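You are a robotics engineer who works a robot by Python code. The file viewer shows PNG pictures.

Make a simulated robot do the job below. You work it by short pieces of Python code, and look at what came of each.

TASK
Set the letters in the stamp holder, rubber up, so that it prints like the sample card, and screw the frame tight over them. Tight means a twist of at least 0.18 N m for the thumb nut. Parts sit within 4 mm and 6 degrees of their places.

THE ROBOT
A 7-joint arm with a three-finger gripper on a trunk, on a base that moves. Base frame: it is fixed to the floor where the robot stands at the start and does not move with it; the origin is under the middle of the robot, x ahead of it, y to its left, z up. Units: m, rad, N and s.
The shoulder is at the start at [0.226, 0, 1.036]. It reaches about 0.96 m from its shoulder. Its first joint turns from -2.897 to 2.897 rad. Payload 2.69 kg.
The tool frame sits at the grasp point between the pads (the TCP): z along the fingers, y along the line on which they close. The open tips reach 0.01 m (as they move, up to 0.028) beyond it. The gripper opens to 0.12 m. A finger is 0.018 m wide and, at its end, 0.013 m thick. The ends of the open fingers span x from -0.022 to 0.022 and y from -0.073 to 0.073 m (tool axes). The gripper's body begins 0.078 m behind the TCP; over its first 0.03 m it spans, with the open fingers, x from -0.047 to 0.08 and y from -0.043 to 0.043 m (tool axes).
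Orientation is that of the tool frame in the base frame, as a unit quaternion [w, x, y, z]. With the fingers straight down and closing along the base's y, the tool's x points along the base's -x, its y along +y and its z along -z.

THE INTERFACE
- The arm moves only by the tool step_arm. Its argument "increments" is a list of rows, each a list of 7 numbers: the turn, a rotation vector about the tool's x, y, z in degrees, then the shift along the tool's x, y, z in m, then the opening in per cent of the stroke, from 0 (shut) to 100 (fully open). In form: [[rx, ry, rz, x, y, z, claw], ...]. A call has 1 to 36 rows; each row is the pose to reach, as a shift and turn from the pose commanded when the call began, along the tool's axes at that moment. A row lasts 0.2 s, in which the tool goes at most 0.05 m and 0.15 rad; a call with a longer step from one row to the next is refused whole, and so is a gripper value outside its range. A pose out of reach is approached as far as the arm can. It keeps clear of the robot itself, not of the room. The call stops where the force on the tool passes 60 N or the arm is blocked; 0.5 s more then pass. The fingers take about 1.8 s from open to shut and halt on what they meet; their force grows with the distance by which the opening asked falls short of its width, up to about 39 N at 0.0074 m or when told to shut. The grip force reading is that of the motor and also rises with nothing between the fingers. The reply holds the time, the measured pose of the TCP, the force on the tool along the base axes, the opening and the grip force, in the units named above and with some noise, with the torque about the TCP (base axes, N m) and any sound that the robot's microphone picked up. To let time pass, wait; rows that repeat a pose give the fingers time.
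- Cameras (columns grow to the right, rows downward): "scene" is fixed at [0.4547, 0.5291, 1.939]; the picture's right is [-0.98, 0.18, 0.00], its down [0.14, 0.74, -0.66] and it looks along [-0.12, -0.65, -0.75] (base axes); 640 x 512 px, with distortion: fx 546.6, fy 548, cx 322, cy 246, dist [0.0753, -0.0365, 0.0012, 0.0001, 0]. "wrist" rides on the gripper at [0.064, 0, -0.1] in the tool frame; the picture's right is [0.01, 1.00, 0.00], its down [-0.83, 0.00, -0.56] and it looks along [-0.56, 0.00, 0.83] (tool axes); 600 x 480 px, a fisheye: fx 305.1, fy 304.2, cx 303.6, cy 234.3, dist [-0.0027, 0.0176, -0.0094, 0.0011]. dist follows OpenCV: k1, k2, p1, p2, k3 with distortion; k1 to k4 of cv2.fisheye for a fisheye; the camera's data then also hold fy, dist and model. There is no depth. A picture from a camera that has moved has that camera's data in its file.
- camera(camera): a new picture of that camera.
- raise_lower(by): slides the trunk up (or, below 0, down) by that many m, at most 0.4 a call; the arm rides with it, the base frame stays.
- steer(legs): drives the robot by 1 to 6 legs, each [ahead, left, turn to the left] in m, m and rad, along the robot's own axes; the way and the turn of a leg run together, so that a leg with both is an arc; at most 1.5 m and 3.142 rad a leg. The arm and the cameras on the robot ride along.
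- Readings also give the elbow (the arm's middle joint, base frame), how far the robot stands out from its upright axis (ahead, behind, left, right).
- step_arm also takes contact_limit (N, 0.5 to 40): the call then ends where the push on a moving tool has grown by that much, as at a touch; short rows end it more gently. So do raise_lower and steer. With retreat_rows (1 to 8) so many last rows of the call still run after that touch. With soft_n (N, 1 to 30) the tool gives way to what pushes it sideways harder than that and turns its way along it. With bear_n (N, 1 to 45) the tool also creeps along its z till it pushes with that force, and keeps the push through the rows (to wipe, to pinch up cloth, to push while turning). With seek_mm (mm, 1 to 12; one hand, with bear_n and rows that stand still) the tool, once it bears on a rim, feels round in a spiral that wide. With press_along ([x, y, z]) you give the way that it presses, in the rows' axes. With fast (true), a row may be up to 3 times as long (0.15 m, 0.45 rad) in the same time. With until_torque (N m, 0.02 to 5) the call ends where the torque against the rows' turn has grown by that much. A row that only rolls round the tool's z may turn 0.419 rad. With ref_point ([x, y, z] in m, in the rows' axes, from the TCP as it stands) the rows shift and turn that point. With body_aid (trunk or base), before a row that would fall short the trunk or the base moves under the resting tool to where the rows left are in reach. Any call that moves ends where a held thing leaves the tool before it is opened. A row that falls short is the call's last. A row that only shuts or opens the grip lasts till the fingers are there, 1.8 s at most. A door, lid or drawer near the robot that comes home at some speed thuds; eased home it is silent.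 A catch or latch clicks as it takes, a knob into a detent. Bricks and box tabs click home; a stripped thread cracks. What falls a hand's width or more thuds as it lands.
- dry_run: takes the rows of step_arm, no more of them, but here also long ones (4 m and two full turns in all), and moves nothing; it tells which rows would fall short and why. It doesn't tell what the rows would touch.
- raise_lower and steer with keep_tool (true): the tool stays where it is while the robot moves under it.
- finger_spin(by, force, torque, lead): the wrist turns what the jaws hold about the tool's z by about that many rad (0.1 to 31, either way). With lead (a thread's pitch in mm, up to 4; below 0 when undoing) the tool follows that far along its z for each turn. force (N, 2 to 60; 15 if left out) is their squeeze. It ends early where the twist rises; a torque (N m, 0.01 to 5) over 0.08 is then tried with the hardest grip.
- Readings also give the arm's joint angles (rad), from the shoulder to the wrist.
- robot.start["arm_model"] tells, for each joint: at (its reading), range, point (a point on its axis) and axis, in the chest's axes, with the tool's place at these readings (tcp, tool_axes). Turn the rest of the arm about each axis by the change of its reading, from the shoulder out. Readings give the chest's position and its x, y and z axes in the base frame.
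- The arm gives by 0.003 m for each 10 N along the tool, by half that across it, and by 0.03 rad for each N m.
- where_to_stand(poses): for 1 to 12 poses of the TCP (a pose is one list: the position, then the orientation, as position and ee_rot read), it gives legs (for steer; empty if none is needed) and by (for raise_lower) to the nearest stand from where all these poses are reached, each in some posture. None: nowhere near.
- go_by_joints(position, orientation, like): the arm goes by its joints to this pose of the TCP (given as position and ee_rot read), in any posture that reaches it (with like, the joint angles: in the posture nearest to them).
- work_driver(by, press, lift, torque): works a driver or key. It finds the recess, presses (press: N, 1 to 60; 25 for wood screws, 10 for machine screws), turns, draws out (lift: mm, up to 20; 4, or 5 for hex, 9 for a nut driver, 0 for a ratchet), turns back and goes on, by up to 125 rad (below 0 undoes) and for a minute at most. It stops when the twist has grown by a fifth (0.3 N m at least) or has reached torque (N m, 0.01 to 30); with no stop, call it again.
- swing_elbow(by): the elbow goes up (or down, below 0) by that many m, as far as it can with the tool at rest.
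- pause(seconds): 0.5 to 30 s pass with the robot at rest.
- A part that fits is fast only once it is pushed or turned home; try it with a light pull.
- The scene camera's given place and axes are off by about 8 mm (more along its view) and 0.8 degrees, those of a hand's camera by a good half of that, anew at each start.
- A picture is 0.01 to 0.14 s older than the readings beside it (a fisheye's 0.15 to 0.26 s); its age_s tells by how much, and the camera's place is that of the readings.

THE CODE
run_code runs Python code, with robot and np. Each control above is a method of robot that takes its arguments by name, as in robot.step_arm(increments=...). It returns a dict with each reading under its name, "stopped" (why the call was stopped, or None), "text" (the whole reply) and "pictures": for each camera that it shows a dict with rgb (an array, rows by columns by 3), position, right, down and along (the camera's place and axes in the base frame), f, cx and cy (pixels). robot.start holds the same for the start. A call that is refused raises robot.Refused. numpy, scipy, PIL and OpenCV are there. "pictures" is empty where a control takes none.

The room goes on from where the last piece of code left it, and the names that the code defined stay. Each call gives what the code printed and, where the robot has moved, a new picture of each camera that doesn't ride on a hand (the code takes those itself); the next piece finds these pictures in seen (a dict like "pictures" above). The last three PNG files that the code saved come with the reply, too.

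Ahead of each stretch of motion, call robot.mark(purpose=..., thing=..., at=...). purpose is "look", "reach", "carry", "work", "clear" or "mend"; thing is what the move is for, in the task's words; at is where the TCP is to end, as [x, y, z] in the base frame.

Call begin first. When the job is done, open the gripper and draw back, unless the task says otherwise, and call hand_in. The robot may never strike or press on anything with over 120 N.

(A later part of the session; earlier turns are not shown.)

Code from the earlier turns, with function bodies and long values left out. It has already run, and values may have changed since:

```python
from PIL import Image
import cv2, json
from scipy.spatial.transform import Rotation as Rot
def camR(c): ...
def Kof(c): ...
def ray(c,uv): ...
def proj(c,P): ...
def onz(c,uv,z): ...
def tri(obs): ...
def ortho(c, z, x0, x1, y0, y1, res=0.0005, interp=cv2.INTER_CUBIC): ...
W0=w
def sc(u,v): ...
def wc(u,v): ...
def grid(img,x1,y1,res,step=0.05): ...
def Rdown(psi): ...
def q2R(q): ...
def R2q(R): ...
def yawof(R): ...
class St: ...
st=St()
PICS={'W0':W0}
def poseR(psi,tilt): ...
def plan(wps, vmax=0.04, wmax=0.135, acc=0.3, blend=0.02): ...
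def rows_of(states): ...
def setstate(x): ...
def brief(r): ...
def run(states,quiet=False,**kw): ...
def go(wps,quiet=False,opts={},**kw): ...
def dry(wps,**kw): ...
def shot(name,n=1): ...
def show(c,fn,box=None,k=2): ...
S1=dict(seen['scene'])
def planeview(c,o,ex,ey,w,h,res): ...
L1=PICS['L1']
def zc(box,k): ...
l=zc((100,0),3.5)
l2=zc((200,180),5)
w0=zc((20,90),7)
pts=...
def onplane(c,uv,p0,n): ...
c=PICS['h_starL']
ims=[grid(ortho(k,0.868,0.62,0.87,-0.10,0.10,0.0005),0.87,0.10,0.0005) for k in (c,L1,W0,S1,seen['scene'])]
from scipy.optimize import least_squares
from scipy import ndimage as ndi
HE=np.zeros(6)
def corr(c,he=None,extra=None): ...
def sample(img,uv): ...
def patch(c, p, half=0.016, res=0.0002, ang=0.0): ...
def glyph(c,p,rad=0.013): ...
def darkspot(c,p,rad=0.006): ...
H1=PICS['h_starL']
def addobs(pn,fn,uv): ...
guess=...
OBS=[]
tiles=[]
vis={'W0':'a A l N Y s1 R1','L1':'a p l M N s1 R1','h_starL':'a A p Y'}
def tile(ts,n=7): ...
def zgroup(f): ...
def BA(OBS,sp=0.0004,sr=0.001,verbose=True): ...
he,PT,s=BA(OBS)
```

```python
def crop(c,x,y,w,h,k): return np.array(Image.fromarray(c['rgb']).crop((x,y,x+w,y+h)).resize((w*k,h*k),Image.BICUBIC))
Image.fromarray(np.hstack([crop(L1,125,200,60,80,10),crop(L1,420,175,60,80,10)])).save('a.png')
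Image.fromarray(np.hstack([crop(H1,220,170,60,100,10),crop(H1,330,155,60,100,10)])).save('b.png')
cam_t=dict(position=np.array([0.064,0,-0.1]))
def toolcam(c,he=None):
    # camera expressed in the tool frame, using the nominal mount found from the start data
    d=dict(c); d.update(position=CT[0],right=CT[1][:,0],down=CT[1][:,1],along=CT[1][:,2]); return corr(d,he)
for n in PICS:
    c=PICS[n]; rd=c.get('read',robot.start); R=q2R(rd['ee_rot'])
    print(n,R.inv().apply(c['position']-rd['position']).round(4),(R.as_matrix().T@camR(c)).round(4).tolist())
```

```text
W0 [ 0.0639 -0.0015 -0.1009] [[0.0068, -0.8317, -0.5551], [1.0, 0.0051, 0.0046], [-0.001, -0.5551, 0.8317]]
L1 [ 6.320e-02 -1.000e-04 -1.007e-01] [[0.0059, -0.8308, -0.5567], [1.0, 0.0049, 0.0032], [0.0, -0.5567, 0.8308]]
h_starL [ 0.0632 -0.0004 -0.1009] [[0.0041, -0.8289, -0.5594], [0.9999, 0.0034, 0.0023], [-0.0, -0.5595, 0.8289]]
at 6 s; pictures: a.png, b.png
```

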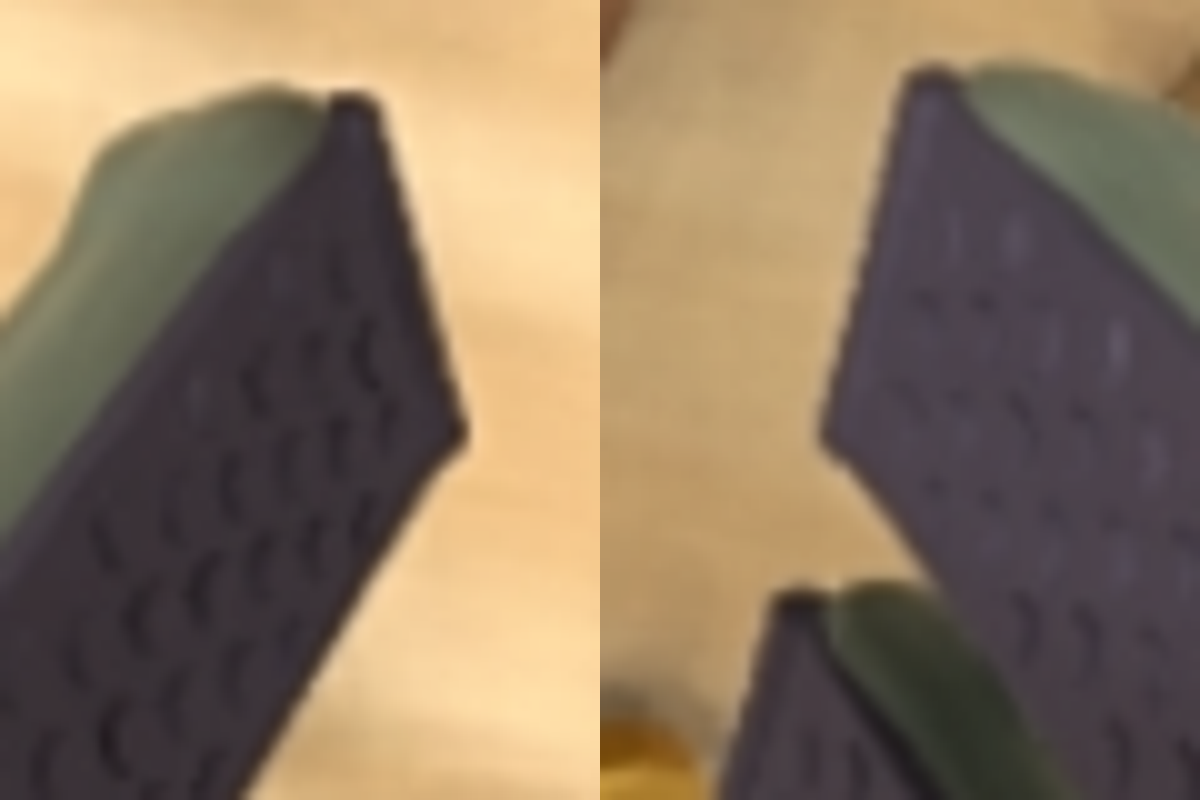

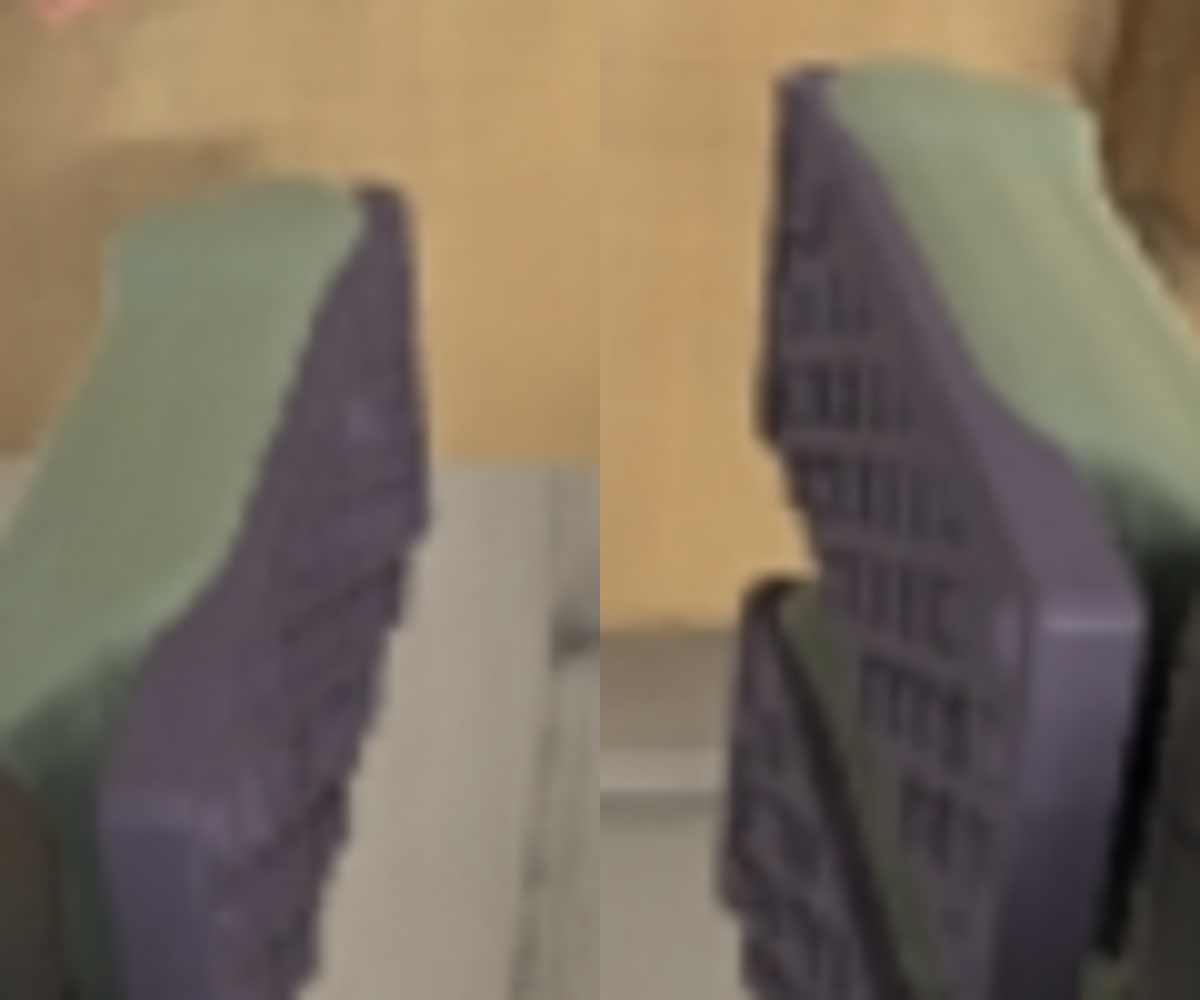

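```python
def mount():
    ps=[];Rs=[]
    for n,c in PICS.items():
        rd=c.get('read',robot.start); R=q2R(rd['ee_rot'])
        ps.append(R.inv().apply(c['position']-rd['position'])); Rs.append(R.inv()*Rot.from_matrix(camR(c)))
    return np.mean(ps,0),Rot.concatenate(Rs).mean().as_matrix(),np.std(ps,0)
m=mount(); print(m)
CT=(np.array([0.0636,-0.0004,-0.1004]),m[1])
FING=[(0.12,[(162.3,209.0),(171.5,243.0),(449.8,181.7),(441.3,218.3),(436.7,234.0),(429.2,266.2)]),
      (0.0385,[(260.2,188.2),(262.5,222.0),(347.3,161.5),(345.2,197.5),(344.0,213.0),(341.3,245.0)])]
def fingpts(w,z,a,b,d):
    h=w/2+d
    return np.array([[a,-h,z],[-a,-h,z],[b+a,h,z],[b-a,h,z],[-b+a,h,z],[-b-a,h,z]])
def fres(he,y):
    tc=toolcam(L1,he); out=[[(y[0]-0.010)/0.0007,(y[2]-0.0085)/0.001,(y[3]-0.013)/0.0005,y[4]/0.0005]]
    for i,(w,uv) in enumerate(FING):
        out.append(((proj(tc,fingpts(w,y[i],y[2],y[3],y[4]))-np.array(uv))/0.7).ravel())
    return np.concatenate(out)
s=least_squares(lambda x:np.r_[x[:3]/0.004,x[3:6]/0.007,fres(x[:6],x[6:])],np.r_[np.zeros(6),0.01,0.027,0.0085,0.013,0],x_scale=1e-3)
print(np.round(s.x*1e3,2),np.round(np.sqrt(np.diag(np.linalg.inv(s.jac.T@s.jac)))*1e3,2)); print(np.round(s.fun,1))
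```

```text
(array([ 0.06343309, -0.00068854, -0.10084076]), array([[ 5.58118035e-03, -8.30446238e-01, -5.57070819e-01],
       [ 9.99984373e-01,  4.45587455e-03,  3.37610375e-03],
       [-3.21434977e-04, -5.57080956e-01,  8.30458130e-01]]), array([0.00032823, 0.00061033, 0.00010017]))
[ 0.77 -4.46  1.58  6.17 -3.7   3.69  9.88 27.88  8.93 13.05  0.05] [0.87 0.89 0.8  6.34 5.8  2.03 0.69 0.84 0.11 0.14 0.21]
[ 0.2 -1.1  0.4  0.9 -0.5  0.5 -0.2  0.4  0.1  0.1 -0.  -0.1 -0.2  0.1
  0.6 -0.6 -0.   0.6  0.5  0.8 -1.5 -1.  -0.1  0.2  0.3  0.1  0.4 -0.3
 -0.2  0.5 -0.1  0.6  0.1 -1.1]
at 6 s; pictures: none, as the robot has not moved
```

```python
FY=np.array([0.01,0.0279,0.009,0.013,0.])
def BA(OBS,sp=0.0002,sr=0.0005,verbose=True):
    from collections import Counter
    cnt=Counter(f for _,f,_ in OBS); O=[o for o in OBS if cnt[o[1]]>=2]
    fs=sorted({f for _,f,_ in O}); pn=sorted({p for p,_,_ in O}); gs=sorted({zgroup(f) for f in fs})
    z0={'holder':.861,'hole':.856,'nut':.853,'stud':.876,'glyph':.870}
    x0=np.r_[HE,np.zeros(6*len(pn)),[z0[g] for g in gs],np.ravel([np.mean([onz(PICS[p],uv,z0[zgroup(f)])[0,:2] for p,ff,uv in O if ff==f],0) for f in fs]),FY]
    n1=6+6*len(pn); n2=n1+len(gs)
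    def pt(x,f): i=fs.index(f); return np.r_[x[n2+2*i:n2+2*i+2],x[n1+gs.index(zgroup(f))]]
    def res(x):
        out=[x[:3]/0.004,x[3:6]/0.007,fres(x[:6],x[-5:])]
        for i,p in enumerate(pn):
            e=x[6+6*i:12+6*i]; out.append(np.r_[e[:3]/sp,e[3:]/sr]); c=corr(PICS[p],x[:6],e)
            o=[(f,uv) for pp,f,uv in O if pp==p]
            out.append(((proj(c,[pt(x,f) for f,_ in o])-np.array([uv for _,uv in o]))/0.3).ravel())
        return np.concatenate(out)
    s=least_squares(res,x0,loss='soft_l1',f_scale=2.,x_scale=1e-3)
    sd=np.sqrt(np.diag(np.linalg.inv(s.jac.T@s.jac)))
    if verbose:
        print('HE',np.round(s.x[:6]*1e3,2),'sd',np.round(sd[:6]*1e3,2),'rms',np.sqrt(np.mean(s.fun**2)),'fing',np.round(s.x[-5:]*1e3,2))
        print({g:(float(round(s.x[n1+i],4)),float(round(sd[n1+i],4))) for i,g in enumerate(gs)})
    return s.x[:6],{f:pt(s.x,f) for f in fs},s
HE,PT,s=BA(OBS)
for k,v in PT.items(): print(k,np.round(v,4))
c=corr(H1); zg=PT['a'][2]
p=glyph(c,[0.755,-0.003,zg]); print(p)
def Tm(p,ang):
    ca,sa=np.cos(np.radians(ang)),np.sin(np.radians(ang))
    return lambda L: np.stack([p[0]+np.array(L)[...,0]*ca-np.array(L)[...,1]*sa,p[1]+np.array(L)[...,0]*sa+np.array(L)[...,1]*ca,p[2]+np.array(L)[...,2]],-1)
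ims=[]
for cc,pp,a in [(c,p,-15),(c,PT['a'],5),(c,PT['A'],-22),(corr(L1),glyph(corr(L1),[0.632,-0.092,zg]),87)]:
    im,P=patch(cc,[pp[0],pp[1],zg-0.001],0.025,0.0001,a); ims.append(im)
Image.fromarray(tile(ims,2)).save('a.png')
```

```text
HE [-0.08 -5.61  1.15 -3.02  2.83 -0.02] sd [0.2  0.46 0.77 1.35 1.05 1.22] rms 0.6348239639314168 fing [ 9.9  27.71  9.   13.18  0.13]
{'glyph': (0.8676, 0.0008), 'holder': (0.8564, 0.0009), 'hole': (0.8545, 0.001), 'nut': (0.8498, 0.0009), 'stud': (0.8737, 0.001)}
A [0.7095 0.0356 0.8676]
N [ 0.6187 -0.1608  0.8676]
R1 [ 0.5469 -0.2994  0.8676]
Y [0.5916 0.0436 0.8676]
a [ 8.081e-01 -7.000e-04  8.676e-01]
bLf [ 0.5566 -0.0658  0.8564]
bLn [ 0.5296 -0.058   0.8564]
bRf [ 0.5168 -0.2056  0.8564]
bRn [ 0.4897 -0.1978  0.8564]
holeL [ 0.7704 -0.0416  0.8545]
holeR [ 0.7141 -0.2403  0.8545]
l [ 0.5987 -0.0514  0.8676]
nutL [ 0.6542 -0.0011  0.8498]
nutR [ 0.5683 -0.2276  0.8498]
p [ 0.6403 -0.0438  0.8676]
s1 [0.5442 0.0656 0.8676]
sLf [ 0.5221 -0.0557  0.8564]
sLn [ 0.5006 -0.0495  0.8564]
sRf [ 0.4823 -0.1955  0.8564]
sRn [ 0.4604 -0.1899  0.8564]
studL [ 0.5373 -0.0284  0.8737]
studR [ 0.4802 -0.2268  0.8737]
[ 0.75542625 -0.00400925  0.86762293]
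at 6 s; pictures: a.png
```

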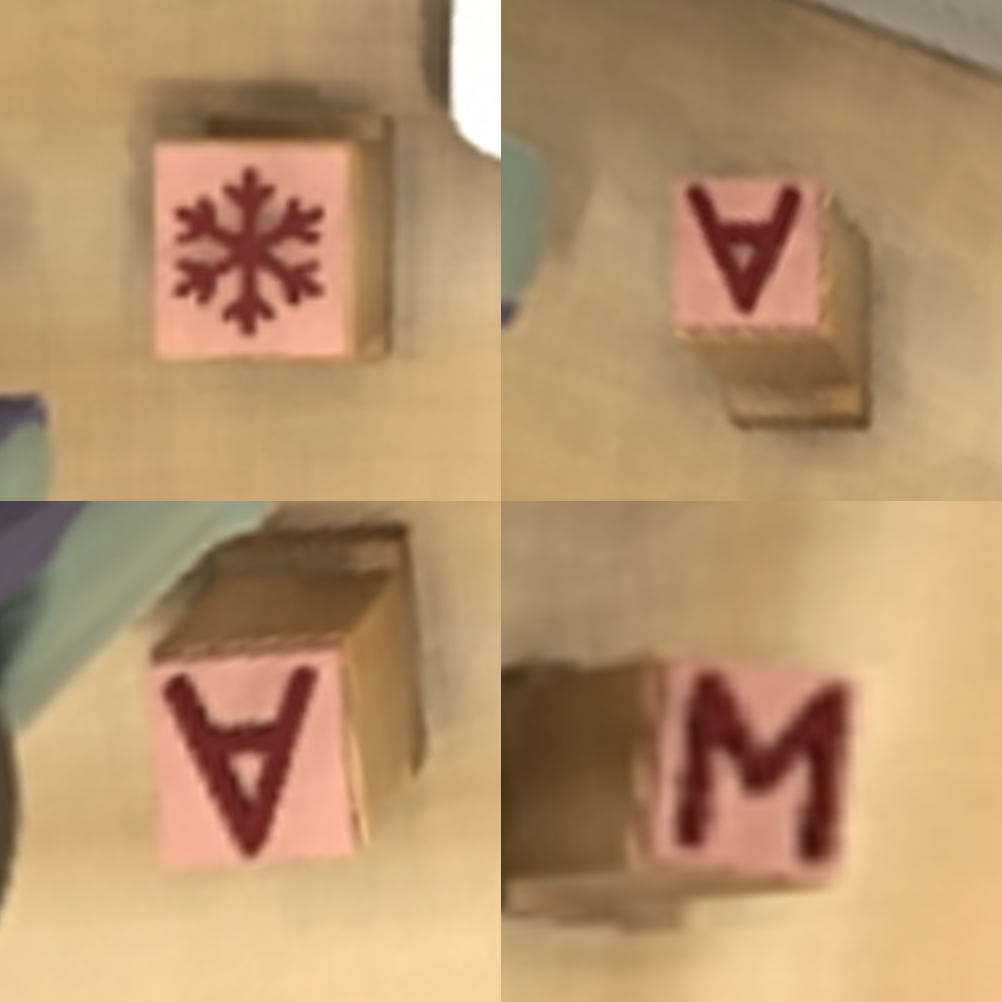

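```python
def toolpose(c):
    R=Rot.from_matrix(camR(c))*Rot.from_matrix(CT[1]).inv()
    return c['position']-R.apply(CT[0]),R
def pinkness(f):
    f=f.astype(float); return (f[...,0]-2*f[...,1]+f[...,2])/(f.mean(-1)+5)
def fitrect(c,p,ang,size,free=False,iters=4,verbose=False,sides=(0,1,2,3)):
    # p centre (z = pink surface), ang = heading of the letter's up; size=(depth,width) of the pink
    p=np.array(p,float); size=np.array(size,float)
    for it in range(iters):
        T=Tm(p,ang); A=[];b=[]
        rng=0.003 if it<2 else 0.0018
        t=np.arange(-rng,rng+1e-9,0.00005)
        for k in sides:
            ax=k%2; sg=1 if k<2 else -1
            for s0 in(-0.3,-0.1,0.1,0.3):
                ss=(s0+np.linspace(-0.1,0.1,7))*size[1-ax]
                L=np.zeros((len(ss),len(t),3)); L[...,ax]=sg*(size[ax]/2+t)[None]; L[...,1-ax]=ss[:,None]
                f=np.clip(pinkness(sample(c['rgb'],proj(c,T(L)))),-0.12,0.24).mean(0)
                g=-ndi.gaussian_filter1d(f,6,order=1,mode='nearest'); i=np.argmax(g)
                if g[i]<0.002: continue
                lo,hi=max(i-12,0),i+13; w=np.clip(g[lo:hi]-0.5*g[i],0,None); d=(w*t[lo:hi]).sum()/w.sum()
                row=np.zeros(5); row[ax]=sg; row[2]=(-sg*s0*size[1] if ax==0 else sg*s0*size[0]); row[3+ax]=0.5
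                A.append(row); b.append(d)
        A=np.array(A);b=np.array(b)
        if not free: A=A[:,:3]
        w=np.ones(len(b))
        for _ in range(5):
            x=np.linalg.lstsq(A*w[:,None],b*w,rcond=None)[0]; e=b-A@x; w=1/np.sqrt(1+(e/0.0002)**2)
        p=T([x[0],x[1],0]); ang+=np.degrees(x[2])
        if free: size+=x[3:5]
    if verbose: print('rect',np.round(p,4),'ang %.1f'%ang,'size',np.round(size*1e3,2),'n',len(b),'res mm %.2f'%(1e3*np.sqrt(np.mean(e**2))))
    return p,ang,size
def viewrect(c,p,ang,size,half=0.025,res=0.0001):
    im,_=patch(c,p,half,res,ang); im=im.copy(); n=im.shape[0]/2-.5
    for sa in(-1,1):
        for sb in(-1,1):
            cv2.drawMarker(im,(int(round(n+sb*size[1]/2/res)),int(round(n+sa*size[0]/2/res))),(0,0,255),cv2.MARKER_CROSS,12,1)
    return im
ZG=0.8676; ZP=ZG-0.001
BIG=np.array([0.0212,0.0192]); SML=np.array([0.015,0.0144])
c=corr(H1); ims=[]
for cc,pp,a,sz in [(c,p,-15,BIG),(c,PT['a'],5,SML),(c,PT['A'],-19,BIG),(corr(L1),[0.632,-0.092],84,BIG),(c,PT['Y'],-30,BIG),(c,PT['p'],85,SML)]:
    q=fitrect(cc,[pp[0],pp[1],ZP],a,sz,free=True,verbose=True); ims.append(viewrect(cc,*q,half=0.02))
Image.fromarray(tile(ims,3)).save('a.png')
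for n in('L1','h_starL'):
    tp,tR=toolpose(PICS[n]); print(tp,PICS[n]['cmd'][0],(tR*poseR(*PICS[n]['cmd'][1:3]).inv()).as_rotvec())
```

```text
rect [ 0.7553 -0.0041  0.8666] ang -15.1 size [21.37 19.76] n 16 res mm 0.11
rect [ 8.076e-01 -5.000e-04  8.666e-01] ang 4.6 size [15.63 15.05] n 16 res mm 0.10
rect [0.709  0.0356 0.8666] ang -18.3 size [21.56 19.85] n 16 res mm 0.08
rect [ 0.6304 -0.0956  0.8666] ang 80.1 size [20.86 19.91] n 16 res mm 0.18
rect [0.5897 0.0448 0.8666] ang -31.3 size [23.87 19.4 ] n 16 res mm 0.18
rect [ 0.6392 -0.0445  0.8666] ang 83.1 size [15.12 16.5 ] n 16 res mm 0.25
[ 0.55194918 -0.11051732  0.96006776] [ 0.55 -0.11  0.96] [-0.00035896  0.00050494  0.00029455]
[0.77293635 0.02322108 0.92690132] [0.772 0.024 0.925] [-0.00258115  0.00250729 -0.00348348]
at 6 s; pictures: a.png
```

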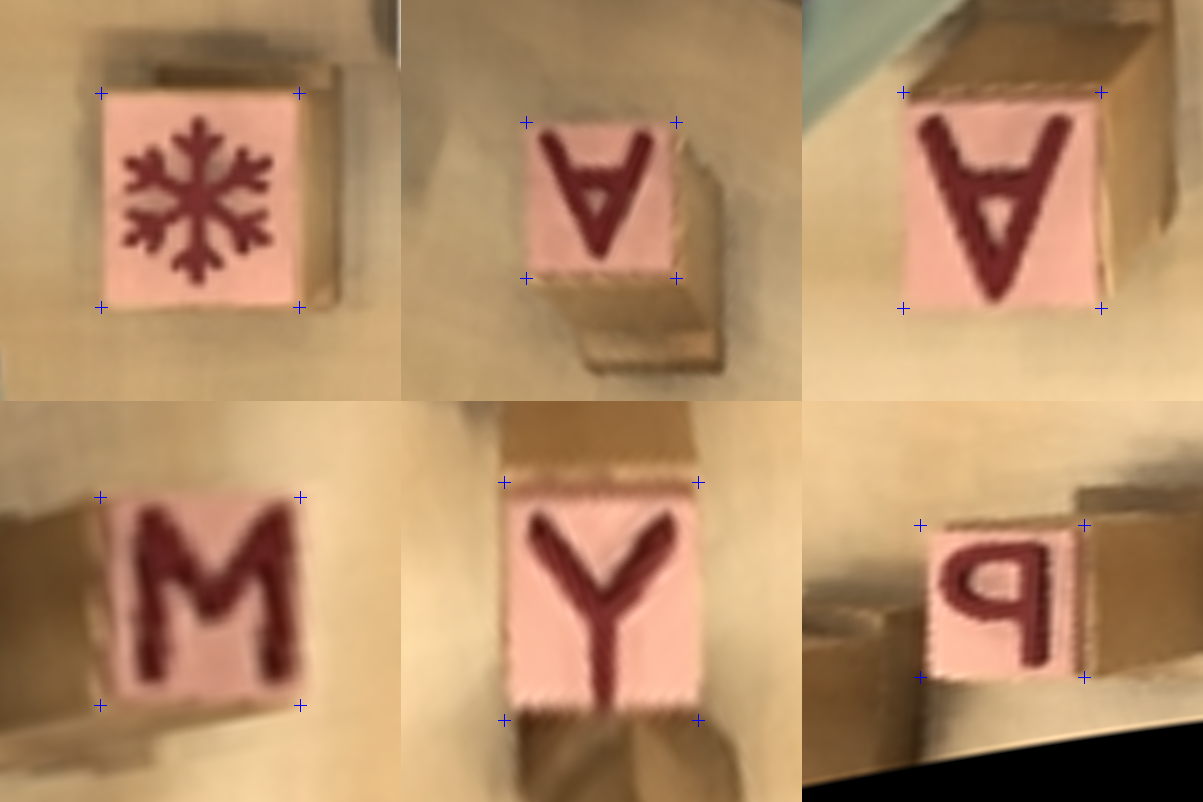

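```python
ERRS=[]
def perr(c,pr=True):
    tp,tR=toolpose(c); e=tp-c['cmd'][0]; er=(tR*poseR(*c['cmd'][1:3]).inv()).as_rotvec()
    ERRS.append((c['cmd'],e,er,c['read']['joint angles']))
    if pr: print('tool',np.round(tp,4),'err mm',np.round(e*1e3,2),'rot err mrad',np.round(er*1e3,1))
    return e,er
def G(w): return w/0.12*100
ZGRIP=0.8827
q=fitrect(corr(H1),[0.7553,-0.0041,ZP-0.0005],-15,BIG+0.0003,verbose=True)
tgt=np.r_[q[0][:2],ZGRIP]
robot.mark(purpose='reach',thing='big snowflake letter (left)',at=list(tgt))
cmd=tgt-np.array([0.0009,-0.0005,0.001])
r=go([dict(p=cmd+[0,0,0.028],psi=q[1]+90,g=G(0.035),v=0.015),dict(p=cmd,v=0.01)],acc=0.5)
c=shot('g_starL',3); perr(c)
q2=fitrect(corr(c),q[0],q[1],BIG+0.0003,free=True,verbose=True)
tp,tR=toolpose(c); print('in tool mm',np.round(tR.inv().apply(q2[0]-tp)*1e3,2))
show(c,'a.png')
```

```text
rect [ 0.7553 -0.004   0.8661] ang -15.2 size [21.5 19.5] n 16 res mm 0.16
t 8.2 pos [0.7551, -0.0041, 0.8826] err mm [ 0.7 -0.6  0.9] yaw 74.9 z [-0.002 -0.004] F [0.2, -0.5, 0.4] T [0.01, 0.03, 0.02] w 0.0354 gf 0.1 stop None
   q [-0.838, 1.845, 1.613, 1.669, 1.3, 1.504, 1.018] elbow [0.4836, 0.2322, 1.1316] trunk [-0.613, 0.0]
   extra {"joints allow a turn about the tool's z of": [1.92, -4.014]}
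tool [ 0.7554 -0.0061  0.8821] err mm [ 1.   -2.63  0.41] rot err mrad [-3.1 -0.  -0.9]
rect [ 0.7548 -0.006   0.8661] ang -15.0 size [21.6  20.22] n 16 res mm 0.11
in tool mm [-0.05  0.7  16.01]
at 8 s; pictures: scene, a.png
```

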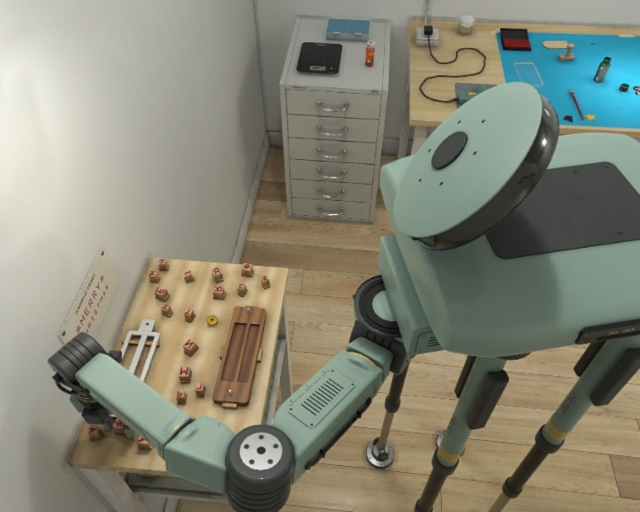

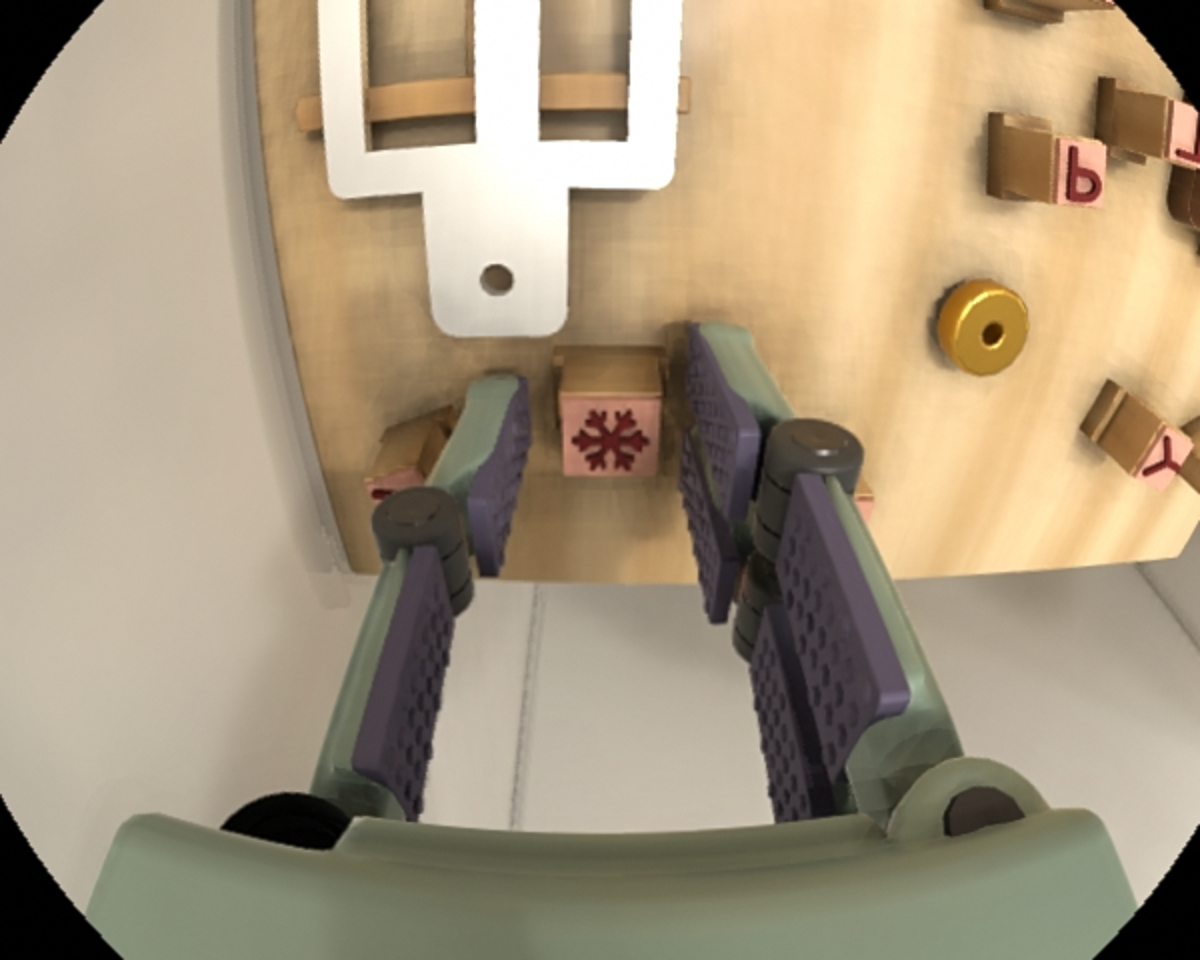

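```python
for i in range(3):
    rr=robot.camera(camera='wrist'); k=rr['pictures']['wrist']; print({a:b for a,b in rr.items() if a!='pictures'},k['position'],k['right'],k['along'],k['age_s'], np.round(glyph(corr(k),[0.755,-0.005,ZG]),4))
for i in range(2):
    r=robot.pause(seconds=0.5); st.last=r; brief(r)
    k=robot.camera(camera='wrist')['pictures']['wrist']; print(k['position'],k['right'],k['along'],np.round(toolpose(k)[0],4),np.round(glyph(corr(k),[0.755,-0.005,ZG]),4))
```

```text
{'stopped': None, 'text': 'taken', 'taken': ''} [ 0.7391 -0.0673  0.9827] [-9.664e-01  2.572e-01 -5.000e-04] [ 0.1431  0.5358 -0.8321] 0.222 [ 0.7546 -0.0061  0.8676]
{'stopped': None, 'text': 'taken', 'taken': ''} [ 0.7391 -0.0673  0.9827] [-9.664e-01  2.572e-01 -5.000e-04] [ 0.1431  0.5358 -0.8321] 0.222 [ 0.7545 -0.0061  0.8676]
{'stopped': None, 'text': 'taken', 'taken': ''} [ 0.7391 -0.0673  0.9827] [-9.664e-01  2.572e-01 -5.000e-04] [ 0.1431  0.5358 -0.8321] 0.222 [ 0.7546 -0.0061  0.8676]
t 8.7 pos [0.755, -0.0042, 0.8827] err mm [ 0.6 -0.7  1. ] yaw 74.9 z [-0.002 -0.004] F [-0.1, -0.4, 0.8] T [-0.02, 0.02, 0.03] w 0.0354 gf 0.0 stop None
   q [-0.838, 1.845, 1.613, 1.669, 1.3, 1.504, 1.018] elbow [0.4836, 0.2322, 1.1316] trunk [-0.613, 0.0]
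   extra {'mean force': [0.23, -0.15, -0.3]}
[ 0.739  -0.0674  0.9828] [-9.663e-01  2.574e-01 -3.000e-04] [ 0.1431  0.5359 -0.8321] [ 0.7553 -0.0062  0.8822] [ 0.7548 -0.0049  0.8676]
t 9.2 pos [0.755, -0.0042, 0.8828] err mm [ 0.6 -0.7  1.1] yaw 74.9 z [-0.002 -0.004] F [0.0, -1.0, 0.1] T [0.01, -0.03, -0.01] w 0.0354 gf 0.1 stop None
   q [-0.838, 1.845, 1.613, 1.669, 1.3, 1.504, 1.018] elbow [0.4836, 0.2322, 1.1316] trunk [-0.613, 0.0]
   extra {'mean force': [0.19, 0.08, 0.04]}
[ 0.739  -0.0674  0.9829] [-9.663e-01  2.574e-01 -3.000e-04] [ 0.1431  0.536  -0.832 ] [ 0.7553 -0.0062  0.8823] [ 0.7549 -0.005   0.8676]
at 9 s; pictures: scene
```

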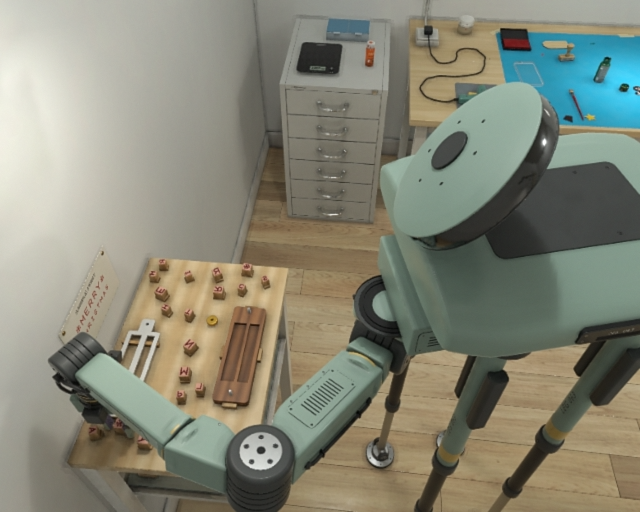

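```python
AM=robot.start['arm_model']
def FK(q,chest=None,full=False):
    T=np.eye(4); pts_=[]
    for a0,a,p,ax in zip(AM['at'],q,AM['point'],AM['axis']):
        ax=np.array(ax)/np.linalg.norm(ax); R=Rot.from_rotvec(ax*(a-a0)).as_matrix(); M=np.eye(4); M[:3,:3]=R; M[:3,3]=np.array(p)-R@np.array(p)
        pts_.append((T[:3,:3]@np.array(p)+T[:3,3],T[:3,:3]@ax)); T=T@M
    ch=np.array([0.1253,-0.0001,1.0361] if chest is None else chest)
    p=T[:3,:3]@np.array(AM['tcp'])+T[:3,3]+ch; R=T[:3,:3]@np.array(AM['tool_axes']).T
    return (p,R,[(a+ch,b) for a,b in pts_]) if full else (p,R)
c=shot('g_starL',3)
for n,c in PICS.items():
    rd=c.get('read',robot.start); p,R=FK(rd['joint angles'],rd['chest position']); tp,tR=toolpose(c)
    print(n,'read',rd['position'],'cam-read',np.round((tp-rd['position'])*1e3,1),'fk-read',np.round((p-rd['position'])*1e3,1),'rot cam-read',np.round((tR*q2R(rd['ee_rot']).inv()).as_rotvec()*1e3,1),'fk-read',np.round((Rot.from_matrix(R)*q2R(rd['ee_rot']).inv()).as_rotvec()*1e3,1),rd['chest position'],rd['robot x, y, heading'],rd['chest axes'])
for n in('h_starL','g_starL'):
    c=corr(PICS[n]); print(n,np.round(darkspot(c,PT['holeL']),4),np.round(darkspot(c,PT['nutL']),4),np.round(glyph(c,PT['p'],0.011),4),np.round(glyph(c,PT['Y']),4),np.round(glyph(c,[0.755,-0.005,ZG]),4))
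print(st.last['text'])
```

```text
W0 read [0.4999, 0.1573, 1.1051] cam-read [-0.5 -1.   0.4] fk-read [-0.4 -0.7  0.6] rot cam-read [0.7 2.3 1.2] fk-read [ 1.2 -0.5  3.6] [0.1253, -0.0001, 1.0361] [0.0064, 0.0007, -0.004] [[1.0, 0.0, 0.0], [0.0, 1.0, 0.0], [0.0, 0.0, 1.0]]
L1 read [0.5516, -0.1108, 0.9598] cam-read [0.3 0.3 0.3] fk-read [-0.5  0.1  0.4] rot cam-read [-0.4  0.5  0.3] fk-read [-0.1 -1.5  0. ] [0.1253, -0.0001, 1.0358] [0.0064, 0.0007, -0.004] [[1.0, 0.0, 0.0], [0.0, 1.0, 0.0001], [0.0, -0.0001, 1.0]]
h_starL read [0.7726, 0.0226, 0.9262] cam-read [0.3 0.6 0.7] fk-read [-0.6 -0.2 -0.3] rot cam-read [ 2.7 -1.  -1.5] fk-read [ 3.3  0.  -0.2] [0.1252, -0.0001, 1.0362] [0.0064, 0.0007, -0.004] [[1.0, 0.0, 0.0001], [0.0, 1.0, 0.0], [-0.0001, 0.0, 1.0]]
g_starL read [0.755, -0.0042, 0.8828] cam-read [ 0.3 -2.  -0.5] fk-read [-0.4 -0.6 -0.7] rot cam-read [ 1.1 -1.9 -2.1] fk-read [ 3.2 -0.6  0.7] [0.1253, -0.0001, 1.0362] [0.0064, 0.0007, -0.004] [[1.0, 0.0, 0.0], [0.0, 1.0, 0.0], [0.0, 0.0, 1.0]]
h_starL [ 0.7705 -0.0413  0.8545] [ 0.6542 -0.001   0.8498] [ 0.6402 -0.0436  0.8676] [0.5916 0.0439 0.8676] [ 0.7554 -0.004   0.8676]
g_starL [ 0.7698 -0.0426  0.8545] [ 0.6538 -0.0019  0.8498] [ 0.6396 -0.0442  0.8676] [0.5909 0.0433 0.8676] [ 0.7549 -0.0051  0.8676]
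t: 9.2
position: [0.755, -0.0042, 0.8828]
ee_rot: [-0.002, -0.608, 0.794, -0.001]
force: [0.0, -1.0, 0.1]
mean force: [0.19, 0.08, 0.04]
wrist_torque: [0.01, -0.03, -0.01]
gripper_width: 0.0354
gripper_force: 0.1
joint angles: [-0.838, 1.845, 1.613, 1.669, 1.3, 1.504, 1.018]
elbow: [0.4836, 0.2322, 1.1316]
trunk travel left (down, up): [-0.613, 0.0]
robot x, y, heading: [0.0064, 0.0007, -0.004]
stands out: [0.807, 0.306, 0.309, 0.306]
chest position: [0.1253, -0.0001, 1.0362]
chest axes: [[1.0, 0.0, 0.0], [0.0, 1.0, 0.0], [0.0, 0.0, 1.0]]
at 9 s; pictures: none, as the robot has not moved
```

```python
def bestpose(c):
    rd=c.get('read',robot.start); p,R=FK(rd['joint angles'],rd['chest position']); tp,tR=toolpose(c.get('raw',c))
    P=0.4*np.array(rd['position'])+0.3*(p+[0.0005,0.0002,0])+0.3*tp
    Rs=[q2R(rd['ee_rot']),Rot.from_matrix(R),tR]; w=[1,1,1]
    if 'cmd' in c: Rs.append(poseR(*c['cmd'][1:3])); w.append(1)
    return P,Rot.concatenate(Rs).mean(weights=w)
def withpose(c,P,R):
    d=dict(c); d['raw']=c.get('raw',{k:c[k] for k in('position','right','down','along')}); M=R.as_matrix()@CT[1]
    d.update(position=P+R.apply(CT[0]),right=M[:,0],down=M[:,1],along=M[:,2]); return d
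for n in PICS: PICS[n]=withpose(PICS[n],*bestpose(PICS[n]))
def look(name,n=3,wait=True):
    if wait:
        r=robot.pause(seconds=0.5); st.last=r
    c=shot(name,n); c=withpose(c,*bestpose(c)); PICS[name]=c; return c
def intool(c,P):
    tp,tR=toolpose(c); return tR.inv().apply(np.array(P)-tp)
c=PICS['g_starL']; perr(c)
q2=fitrect(corr(c),q[0],q[1],BIG+0.0005,verbose=True); print(np.round(intool(c,q2[0])*1e3,2), np.round(intool(c,glyph(corr(c),[0.755,-0.005,ZG]))*1e3,2))
def grip(w,**kw):
    x=np.r_[st.p,st.psi,st.tilt,G(w)]; return run([x],**kw)
r=grip(0.019)
c=look('c_starL'); brief(st.last); perr(c)
print(np.round(intool(c,glyph(corr(c),[0.755,-0.005,ZG],0.0095))*1e3,2))
show(c,'a.png',(220,140,400,300),6)
```

```text
tool [ 0.7551 -0.0049  0.8824] err mm [ 0.69 -1.4   0.74] rot err mrad [-1.9  0.9  0.4]
rect [ 0.7547 -0.0037  0.8661] ang -16.2 size [21.7 19.7] n 16 res mm 0.30
[-1.09  0.66 16.33] [-1.11  0.73 14.83]
t 10.0 pos [0.755, -0.0042, 0.8828] err mm [ 0.6 -0.7  1.1] yaw 74.9 z [-0.002 -0.004] F [0.1, 0.0, -0.5] T [0.02, 0.03, 0.03] w 0.0219 gf 11.4 stop None
   q [-0.838, 1.845, 1.613, 1.669, 1.3, 1.504, 1.018] elbow [0.4836, 0.2322, 1.1316] trunk [-0.613, 0.0]
   extra {'mean force': [0.02, 0.02, -0.18], "joints allow a turn about the tool's z of": [1.92, -4.014]}
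t 10.5 pos [0.755, -0.0042, 0.8828] err mm [ 0.6 -0.7  1.1] yaw 74.9 z [-0.002 -0.004] F [-0.7, 0.1, 0.5] T [0.01, 0.03, -0.05] w 0.0219 gf 11.5 stop None
   q [-0.838, 1.845, 1.613, 1.669, 1.3, 1.504, 1.018] elbow [0.4836, 0.2322, 1.1316] trunk [-0.613, 0.0]
   extra {'mean force': [-0.29, 0.0, -0.05]}
tool [ 0.7551 -0.0049  0.8824] err mm [ 0.68 -1.4   0.74] rot err mrad [-1.9  0.9  0.5]
[-1.29 -0.08 14.83]
at 11 s; pictures: scene, a.png
```

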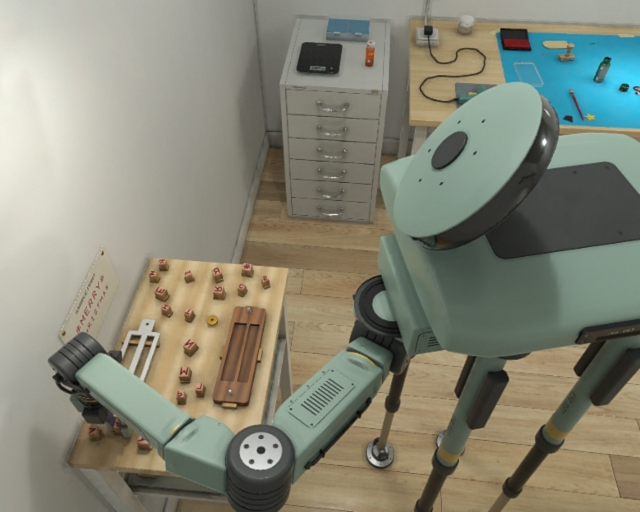

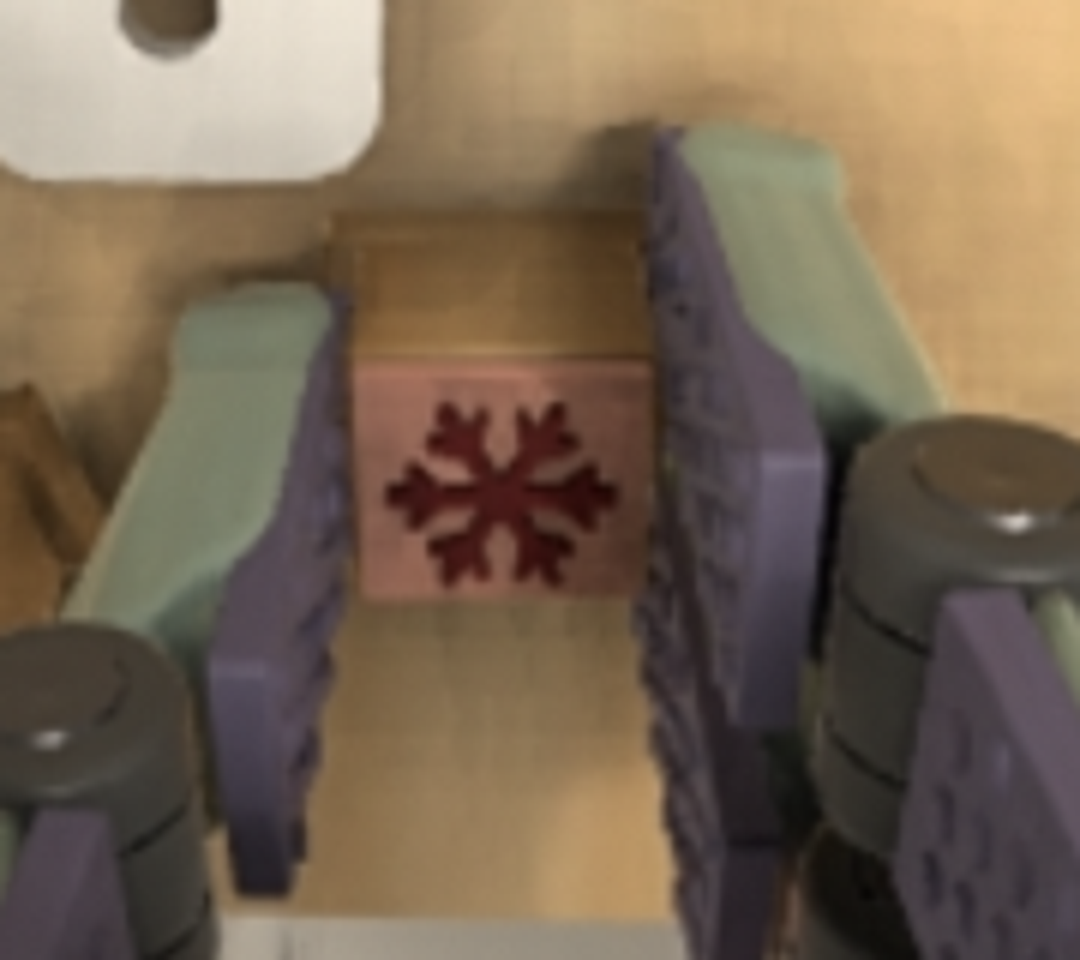

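```python
def autoobs(pn,feats):
    c=corr(PICS[pn])
    for f in feats:
        g=zgroup(f)
        p=darkspot(c,PT[f]) if g in('hole','nut') else glyph(c,PT[f],0.014 if f[0].isupper() else 0.011)
        if p is None or np.linalg.norm(p-PT[f])>0.003: print('miss',pn,f,p); continue
        addobs(pn,f,proj(c,p))
autoobs('g_starL',['holeL','nutL','p','Y'])
for pn in('h_starL','g_starL'):
    c=corr(PICS[pn]); addobs(pn,'Star1',proj(c,glyph(c,[0.755,-0.004,ZG])))
HE,PT,s=BA(OBS,0.0004,0.0012)
print(np.round(s.x[6:30].reshape(-1,6)*1e3,2))
def box(x0,x1,y0,y1,z0,z1):
    V=np.array([[x,y,z] for x in(x0,x1) for y in(y0,y1) for z in(z0,z1)])
    return [(V[i],V[j]) for i in range(8) for j in range(i+1,8) if bin(i^j).count('1')==1]
def overlay(c,segs,cen,hw,k=8,col=(0,0,255)):
    uv=proj(c,cen); x0,y0=int(uv[0])-hw,int(uv[1])-hw
    im=np.array(Image.fromarray(c['rgb']).crop((x0,y0,x0+2*hw,y0+2*hw)).resize((2*hw*k,2*hw*k),Image.BICUBIC))
    for a,b in segs:
        q=(proj(c,np.linspace(a,b,12))-[x0,y0]+.5)*k-.5
        cv2.polylines(im,[np.round(q*16).astype(np.int32)],False,col,1,cv2.LINE_AA,4)
    return im
def blocksegs(p,ang,big,zt,H=0.029,fh=0.005,fo=0.0025):
    d,w=(0.022,0.020) if big else (0.016,0.0154)
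    T=Tm([p[0],p[1],zt],ang)
    return [(T(a),T(b)) for a,b in box(-d/2,d/2,-w/2,w/2,fh,H)+box(-d/2-fo,d/2+fo,-w/2,w/2,0,fh)]
ZG=PT['a'][2]; ZP=ZG-0.0012; ims=[]
for pn,pp,a,big in [('g_starL',PT['p'],83,0),('h_starL',PT['a'],5,0),('h_starL',PT['A'],-18,1),('g_starL',PT['Star1'],-15,1),('g_starL',PT['Y'],-31,1),('L1',PT['N'],-55,1)]:
    c=corr(PICS[pn]); q=fitrect(c,[pp[0],pp[1],ZP-0.0005],a,(BIG if big else SML)+0.0005,verbose=True)
    ims.append(overlay(c,blocksegs(q[0],q[1],big,ZG-0.0315),q[0]-[0,0,0.015],40,5))
Image.fromarray(tile(ims,3)).save('a.png')
```

```text
HE [ 0.09 -5.33  1.24 -0.6   1.26  2.67] sd [0.26 0.46 0.8  1.6  1.61 1.5 ] rms 0.5661763868365319 fing [ 9.9  27.81  8.98 13.14  0.12]
{'glyph': (0.8678, 0.0009), 'holder': (0.8567, 0.0009), 'hole': (0.8545, 0.001), 'nut': (0.8499, 0.0009), 'stud': (0.8739, 0.001)}
[[ 0.01  0.48  0.09  1.1   0.21  0.02]
 [ 0.04 -0.07  0.19 -0.61 -0.43  0.64]
 [ 0.17 -0.51 -0.34 -0.44 -0.67  0.98]
 [-0.23  0.09  0.04  0.14  0.6  -0.82]]
rect [ 0.638  -0.044   0.8661] ang 80.9 size [15.5 14.9] n 16 res mm 0.52
rect [ 0.8072 -0.0011  0.8661] ang 4.8 size [15.5 14.9] n 16 res mm 0.11
rect [0.7088 0.0352 0.8661] ang -18.4 size [21.7 19.7] n 16 res mm 0.10
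rect [ 0.7548 -0.0038  0.8661] ang -16.4 size [21.7 19.7] n 16 res mm 0.29
rect [0.5896 0.0453 0.8661] ang -31.6 size [21.7 19.7] n 13 res mm 0.34
rect [ 0.618  -0.1608  0.8661] ang -43.1 size [21.7 19.7] n 16 res mm 0.86
at 11 s; pictures: a.png
```

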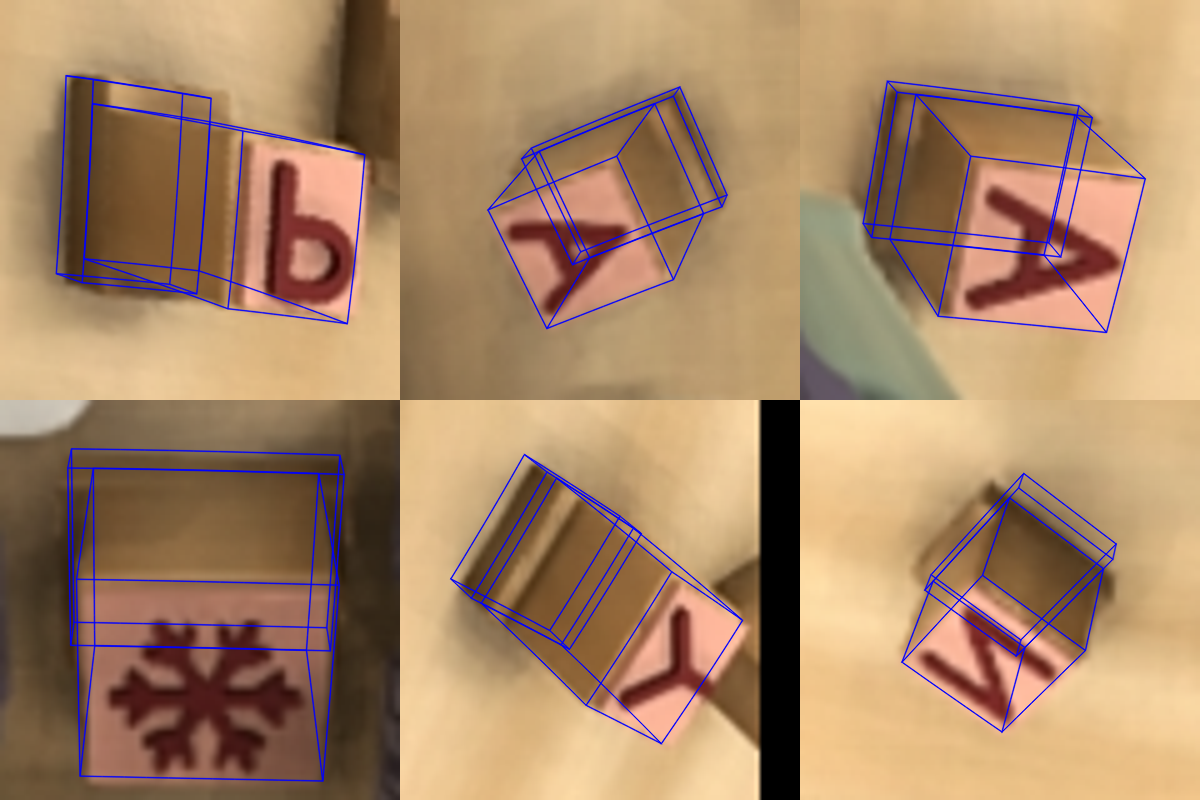

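```python
ZT=ZG-0.031
# holder frame: origin middle of the divider, a to the right along the rows, b up (toward the wall)
HM=dict(o=np.mean([PT[k] for k in('bLn','bRn','sLf','sRf')],0),ang=-15.6,La=0.1453/2,Lb=0.1453/2,b0=0.004,b1=0.032,s0=-0.004,s1=-0.0263,oa=0.119,ob1=0.040,ob0=-0.0343)
def H2W(L,hm=None):
    hm=hm or HM; L=np.array(L,float); t=np.radians(hm['ang']); v=np.array([np.cos(t),np.sin(t),0]); u=np.array([np.sin(t),-np.cos(t),0])
    return hm['o']+L[...,0:1]*u+L[...,1:2]*v+L[...,2:3]*np.array([0,0,1.])
def W2H(P,hm=None):
    hm=hm or HM; t=np.radians(hm['ang']); v=np.array([np.cos(t),np.sin(t),0]); u=np.array([np.sin(t),-np.cos(t),0]); d=np.array(P)-hm['o']
    return np.stack([d@u,d@v,d[...,2]],-1)
def hedges(hm):
    # (axis of normal, value, from, to, sign pointing off the top face, kind)
    E=[(1,hm['b0'],-hm['La'],hm['La'],1,'s'),(1,hm['b1'],-hm['La'],hm['La'],-1,'s'),(0,-hm['La'],hm['b0'],hm['b1'],1,'s'),(0,hm['La'],hm['b0'],hm['b1'],-1,'s'),
       (1,hm['s0'],-hm['Lb'],hm['Lb'],-1,'s'),(1,hm['s1'],-hm['Lb'],hm['Lb'],1,'s'),(0,-hm['Lb'],hm['s1'],hm['s0'],1,'s'),(0,hm['Lb'],hm['s1'],hm['s0'],-1,'s'),
       (1,hm['ob1'],-hm['oa']+.009,hm['oa']-.009,1,'o'),(1,hm['ob0'],-hm['oa']+.009,hm['oa']-.009,-1,'o'),(0,hm['oa'],hm['ob0']+.009,hm['ob1']-.009,1,'o'),(0,-hm['oa'],hm['ob0']+.009,hm['ob1']-.009,-1,'o')]
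    return E
def findedges(c,hm,rng=0.0016,mask=None):
    out=[]; t=np.arange(-rng,rng+1e-9,0.00005)
    for ei,(ax,val,f0,f1,sg,kind) in enumerate(hedges(hm)):
        n=max(int((f1-f0-0.003)/0.004),1)
        for s0 in np.linspace(f0+0.0035,f1-0.0035,n):
            ss=s0+np.linspace(-0.0018,0.0018,7)
            L=np.zeros((7,len(t),3)); L[...,ax]=val+sg*t[None]; L[...,1-ax]=ss[:,None]
            uv=proj(c,H2W(L,hm))
            if uv[...,1].min()<2 or uv[...,1].max()>400 or np.hypot(uv[...,0]-c['cx'],uv[...,1]-c['cy']).max()>335 or uv[...,0].min()<2 or uv[...,0].max()>597: continue
            if mask is not None and mask[uv[...,1].astype(int),uv[...,0].astype(int)].any(): continue
            f=sample(c['rgb'],uv).mean(0); top=f[:8].mean(0); off=f[-8:].mean(0)
            if not(top[0]/top[1]>1.38 and top[1]/top[2]>1.2): continue
            if off[1]/off[2]<1.15 or off[0]<off[1]: continue
            lum=f.mean(1)/top.mean()
            g=ndi.gaussian_filter1d(lum,4,order=1,mode='nearest'); g=-g if kind=='s' else np.abs(g)
            i=np.argmax(g)
            if g[i]<0.005 or i<4 or i>len(t)-5: continue
            lo,hi=max(i-10,0),i+11; w=np.clip(g[lo:hi]-0.6*g[i],0,None); d=(w*t[lo:hi]).sum()/w.sum()
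            P=np.zeros(3); P[ax]=val+sg*d; P[1-ax]=s0
            out.append((ei,proj(c,H2W(P,hm)),g[i]))
    return out
def eres(c,hm,ed):
    E=hedges(hm); L=W2H(onz(c,[e[1] for e in ed],hm['o'][2]),hm)
    return np.array([L[i,E[e[0]][0]]-E[e[0]][1] for i,e in enumerate(ed)])
KEYS=['ang','La','Lb','b0','b1','s1','oa','ob1','ob0']
def hm_of(x):
    hm=dict(HM); hm['o']=np.r_[x[:2],HM['o'][2]]
    for k,v in zip(KEYS,x[2:]): hm[k]=v
    hm['s0']=-hm['b0']; return hm
c=corr(PICS['L1'],None,s.x[6:12])
for it in range(3):
    ed=findedges(c,HM,0.0025 if it<2 else 0.0016)
    ss=least_squares(lambda x:eres(c,hm_of(x),ed)/0.00015,np.r_[HM['o'][:2],[HM[k] for k in KEYS]],loss='cauchy',x_scale=[1e-3]*2+[1]+[1e-3]*8)
    HM=hm_of(ss.x)
print({k:np.round(v,4) for k,v in HM.items()},len(ed),np.median(np.abs(ss.fun))*0.15)
print('studs',W2H(PT['studL']),W2H(PT['studR']))
def hview(c,a0=-0.125,a1=0.125,b0=-0.045,b1=0.05,res=0.0002,z=0.,ed=None,rects=()):
    B,A=np.meshgrid(np.arange(b1,b0,-res),np.arange(a0,a1,res),indexing='ij')
    uv=proj(c,H2W(np.stack([A,B,np.full_like(A,z)],-1))).astype(np.float32)
    im=cv2.remap(c['rgb'],uv[...,0],uv[...,1],cv2.INTER_CUBIC)
    px=lambda a,b:(int(round((a-a0)/res*16)),int(round((b1-b)/res*16)))
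    for ax,val,f0,f1,sg,kind in hedges(HM):
        for f in np.arange(f0,f1,0.006):
            p,q=((val,f),(val,min(f+0.002,f1))) if ax==0 else ((f,val),(min(f+0.002,f1),val))
            cv2.line(im,px(*p),px(*q),(0,255,255),1,cv2.LINE_AA,4)
    for e in ed or []:
        L=W2H(onz(c,e[1],HM['o'][2])[0]); cv2.circle(im,px(L[0],L[1]),24,(0,255,0),-1,cv2.LINE_AA,4)
    for P in rects:
        L=W2H(P); cv2.polylines(im,[np.array([px(a,b) for a,b,_ in L],np.int32)],True,(0,0,255),1,cv2.LINE_AA,4)
    return im
Image.fromarray(hview(c,ed=ed)).save('a.png')
```

```text
{'o': array([ 0.5054, -0.1262,  0.8567]), 'ang': np.float64(-16.1683), 'La': np.float64(0.0727), 'Lb': np.float64(0.0727), 'b0': np.float64(0.0034), 'b1': np.float64(0.0324), 's0': np.float64(-0.0034), 's1': np.float64(-0.0265), 'oa': np.float64(0.1179), 'ob1': np.float64(0.0412), 'ob0': np.float64(-0.035)} 196 0.06278492101797692
studs [-0.10305806  0.00306505  0.01720295] [0.10308097 0.00289318 0.01720295]
at 11 s; pictures: a.png
```

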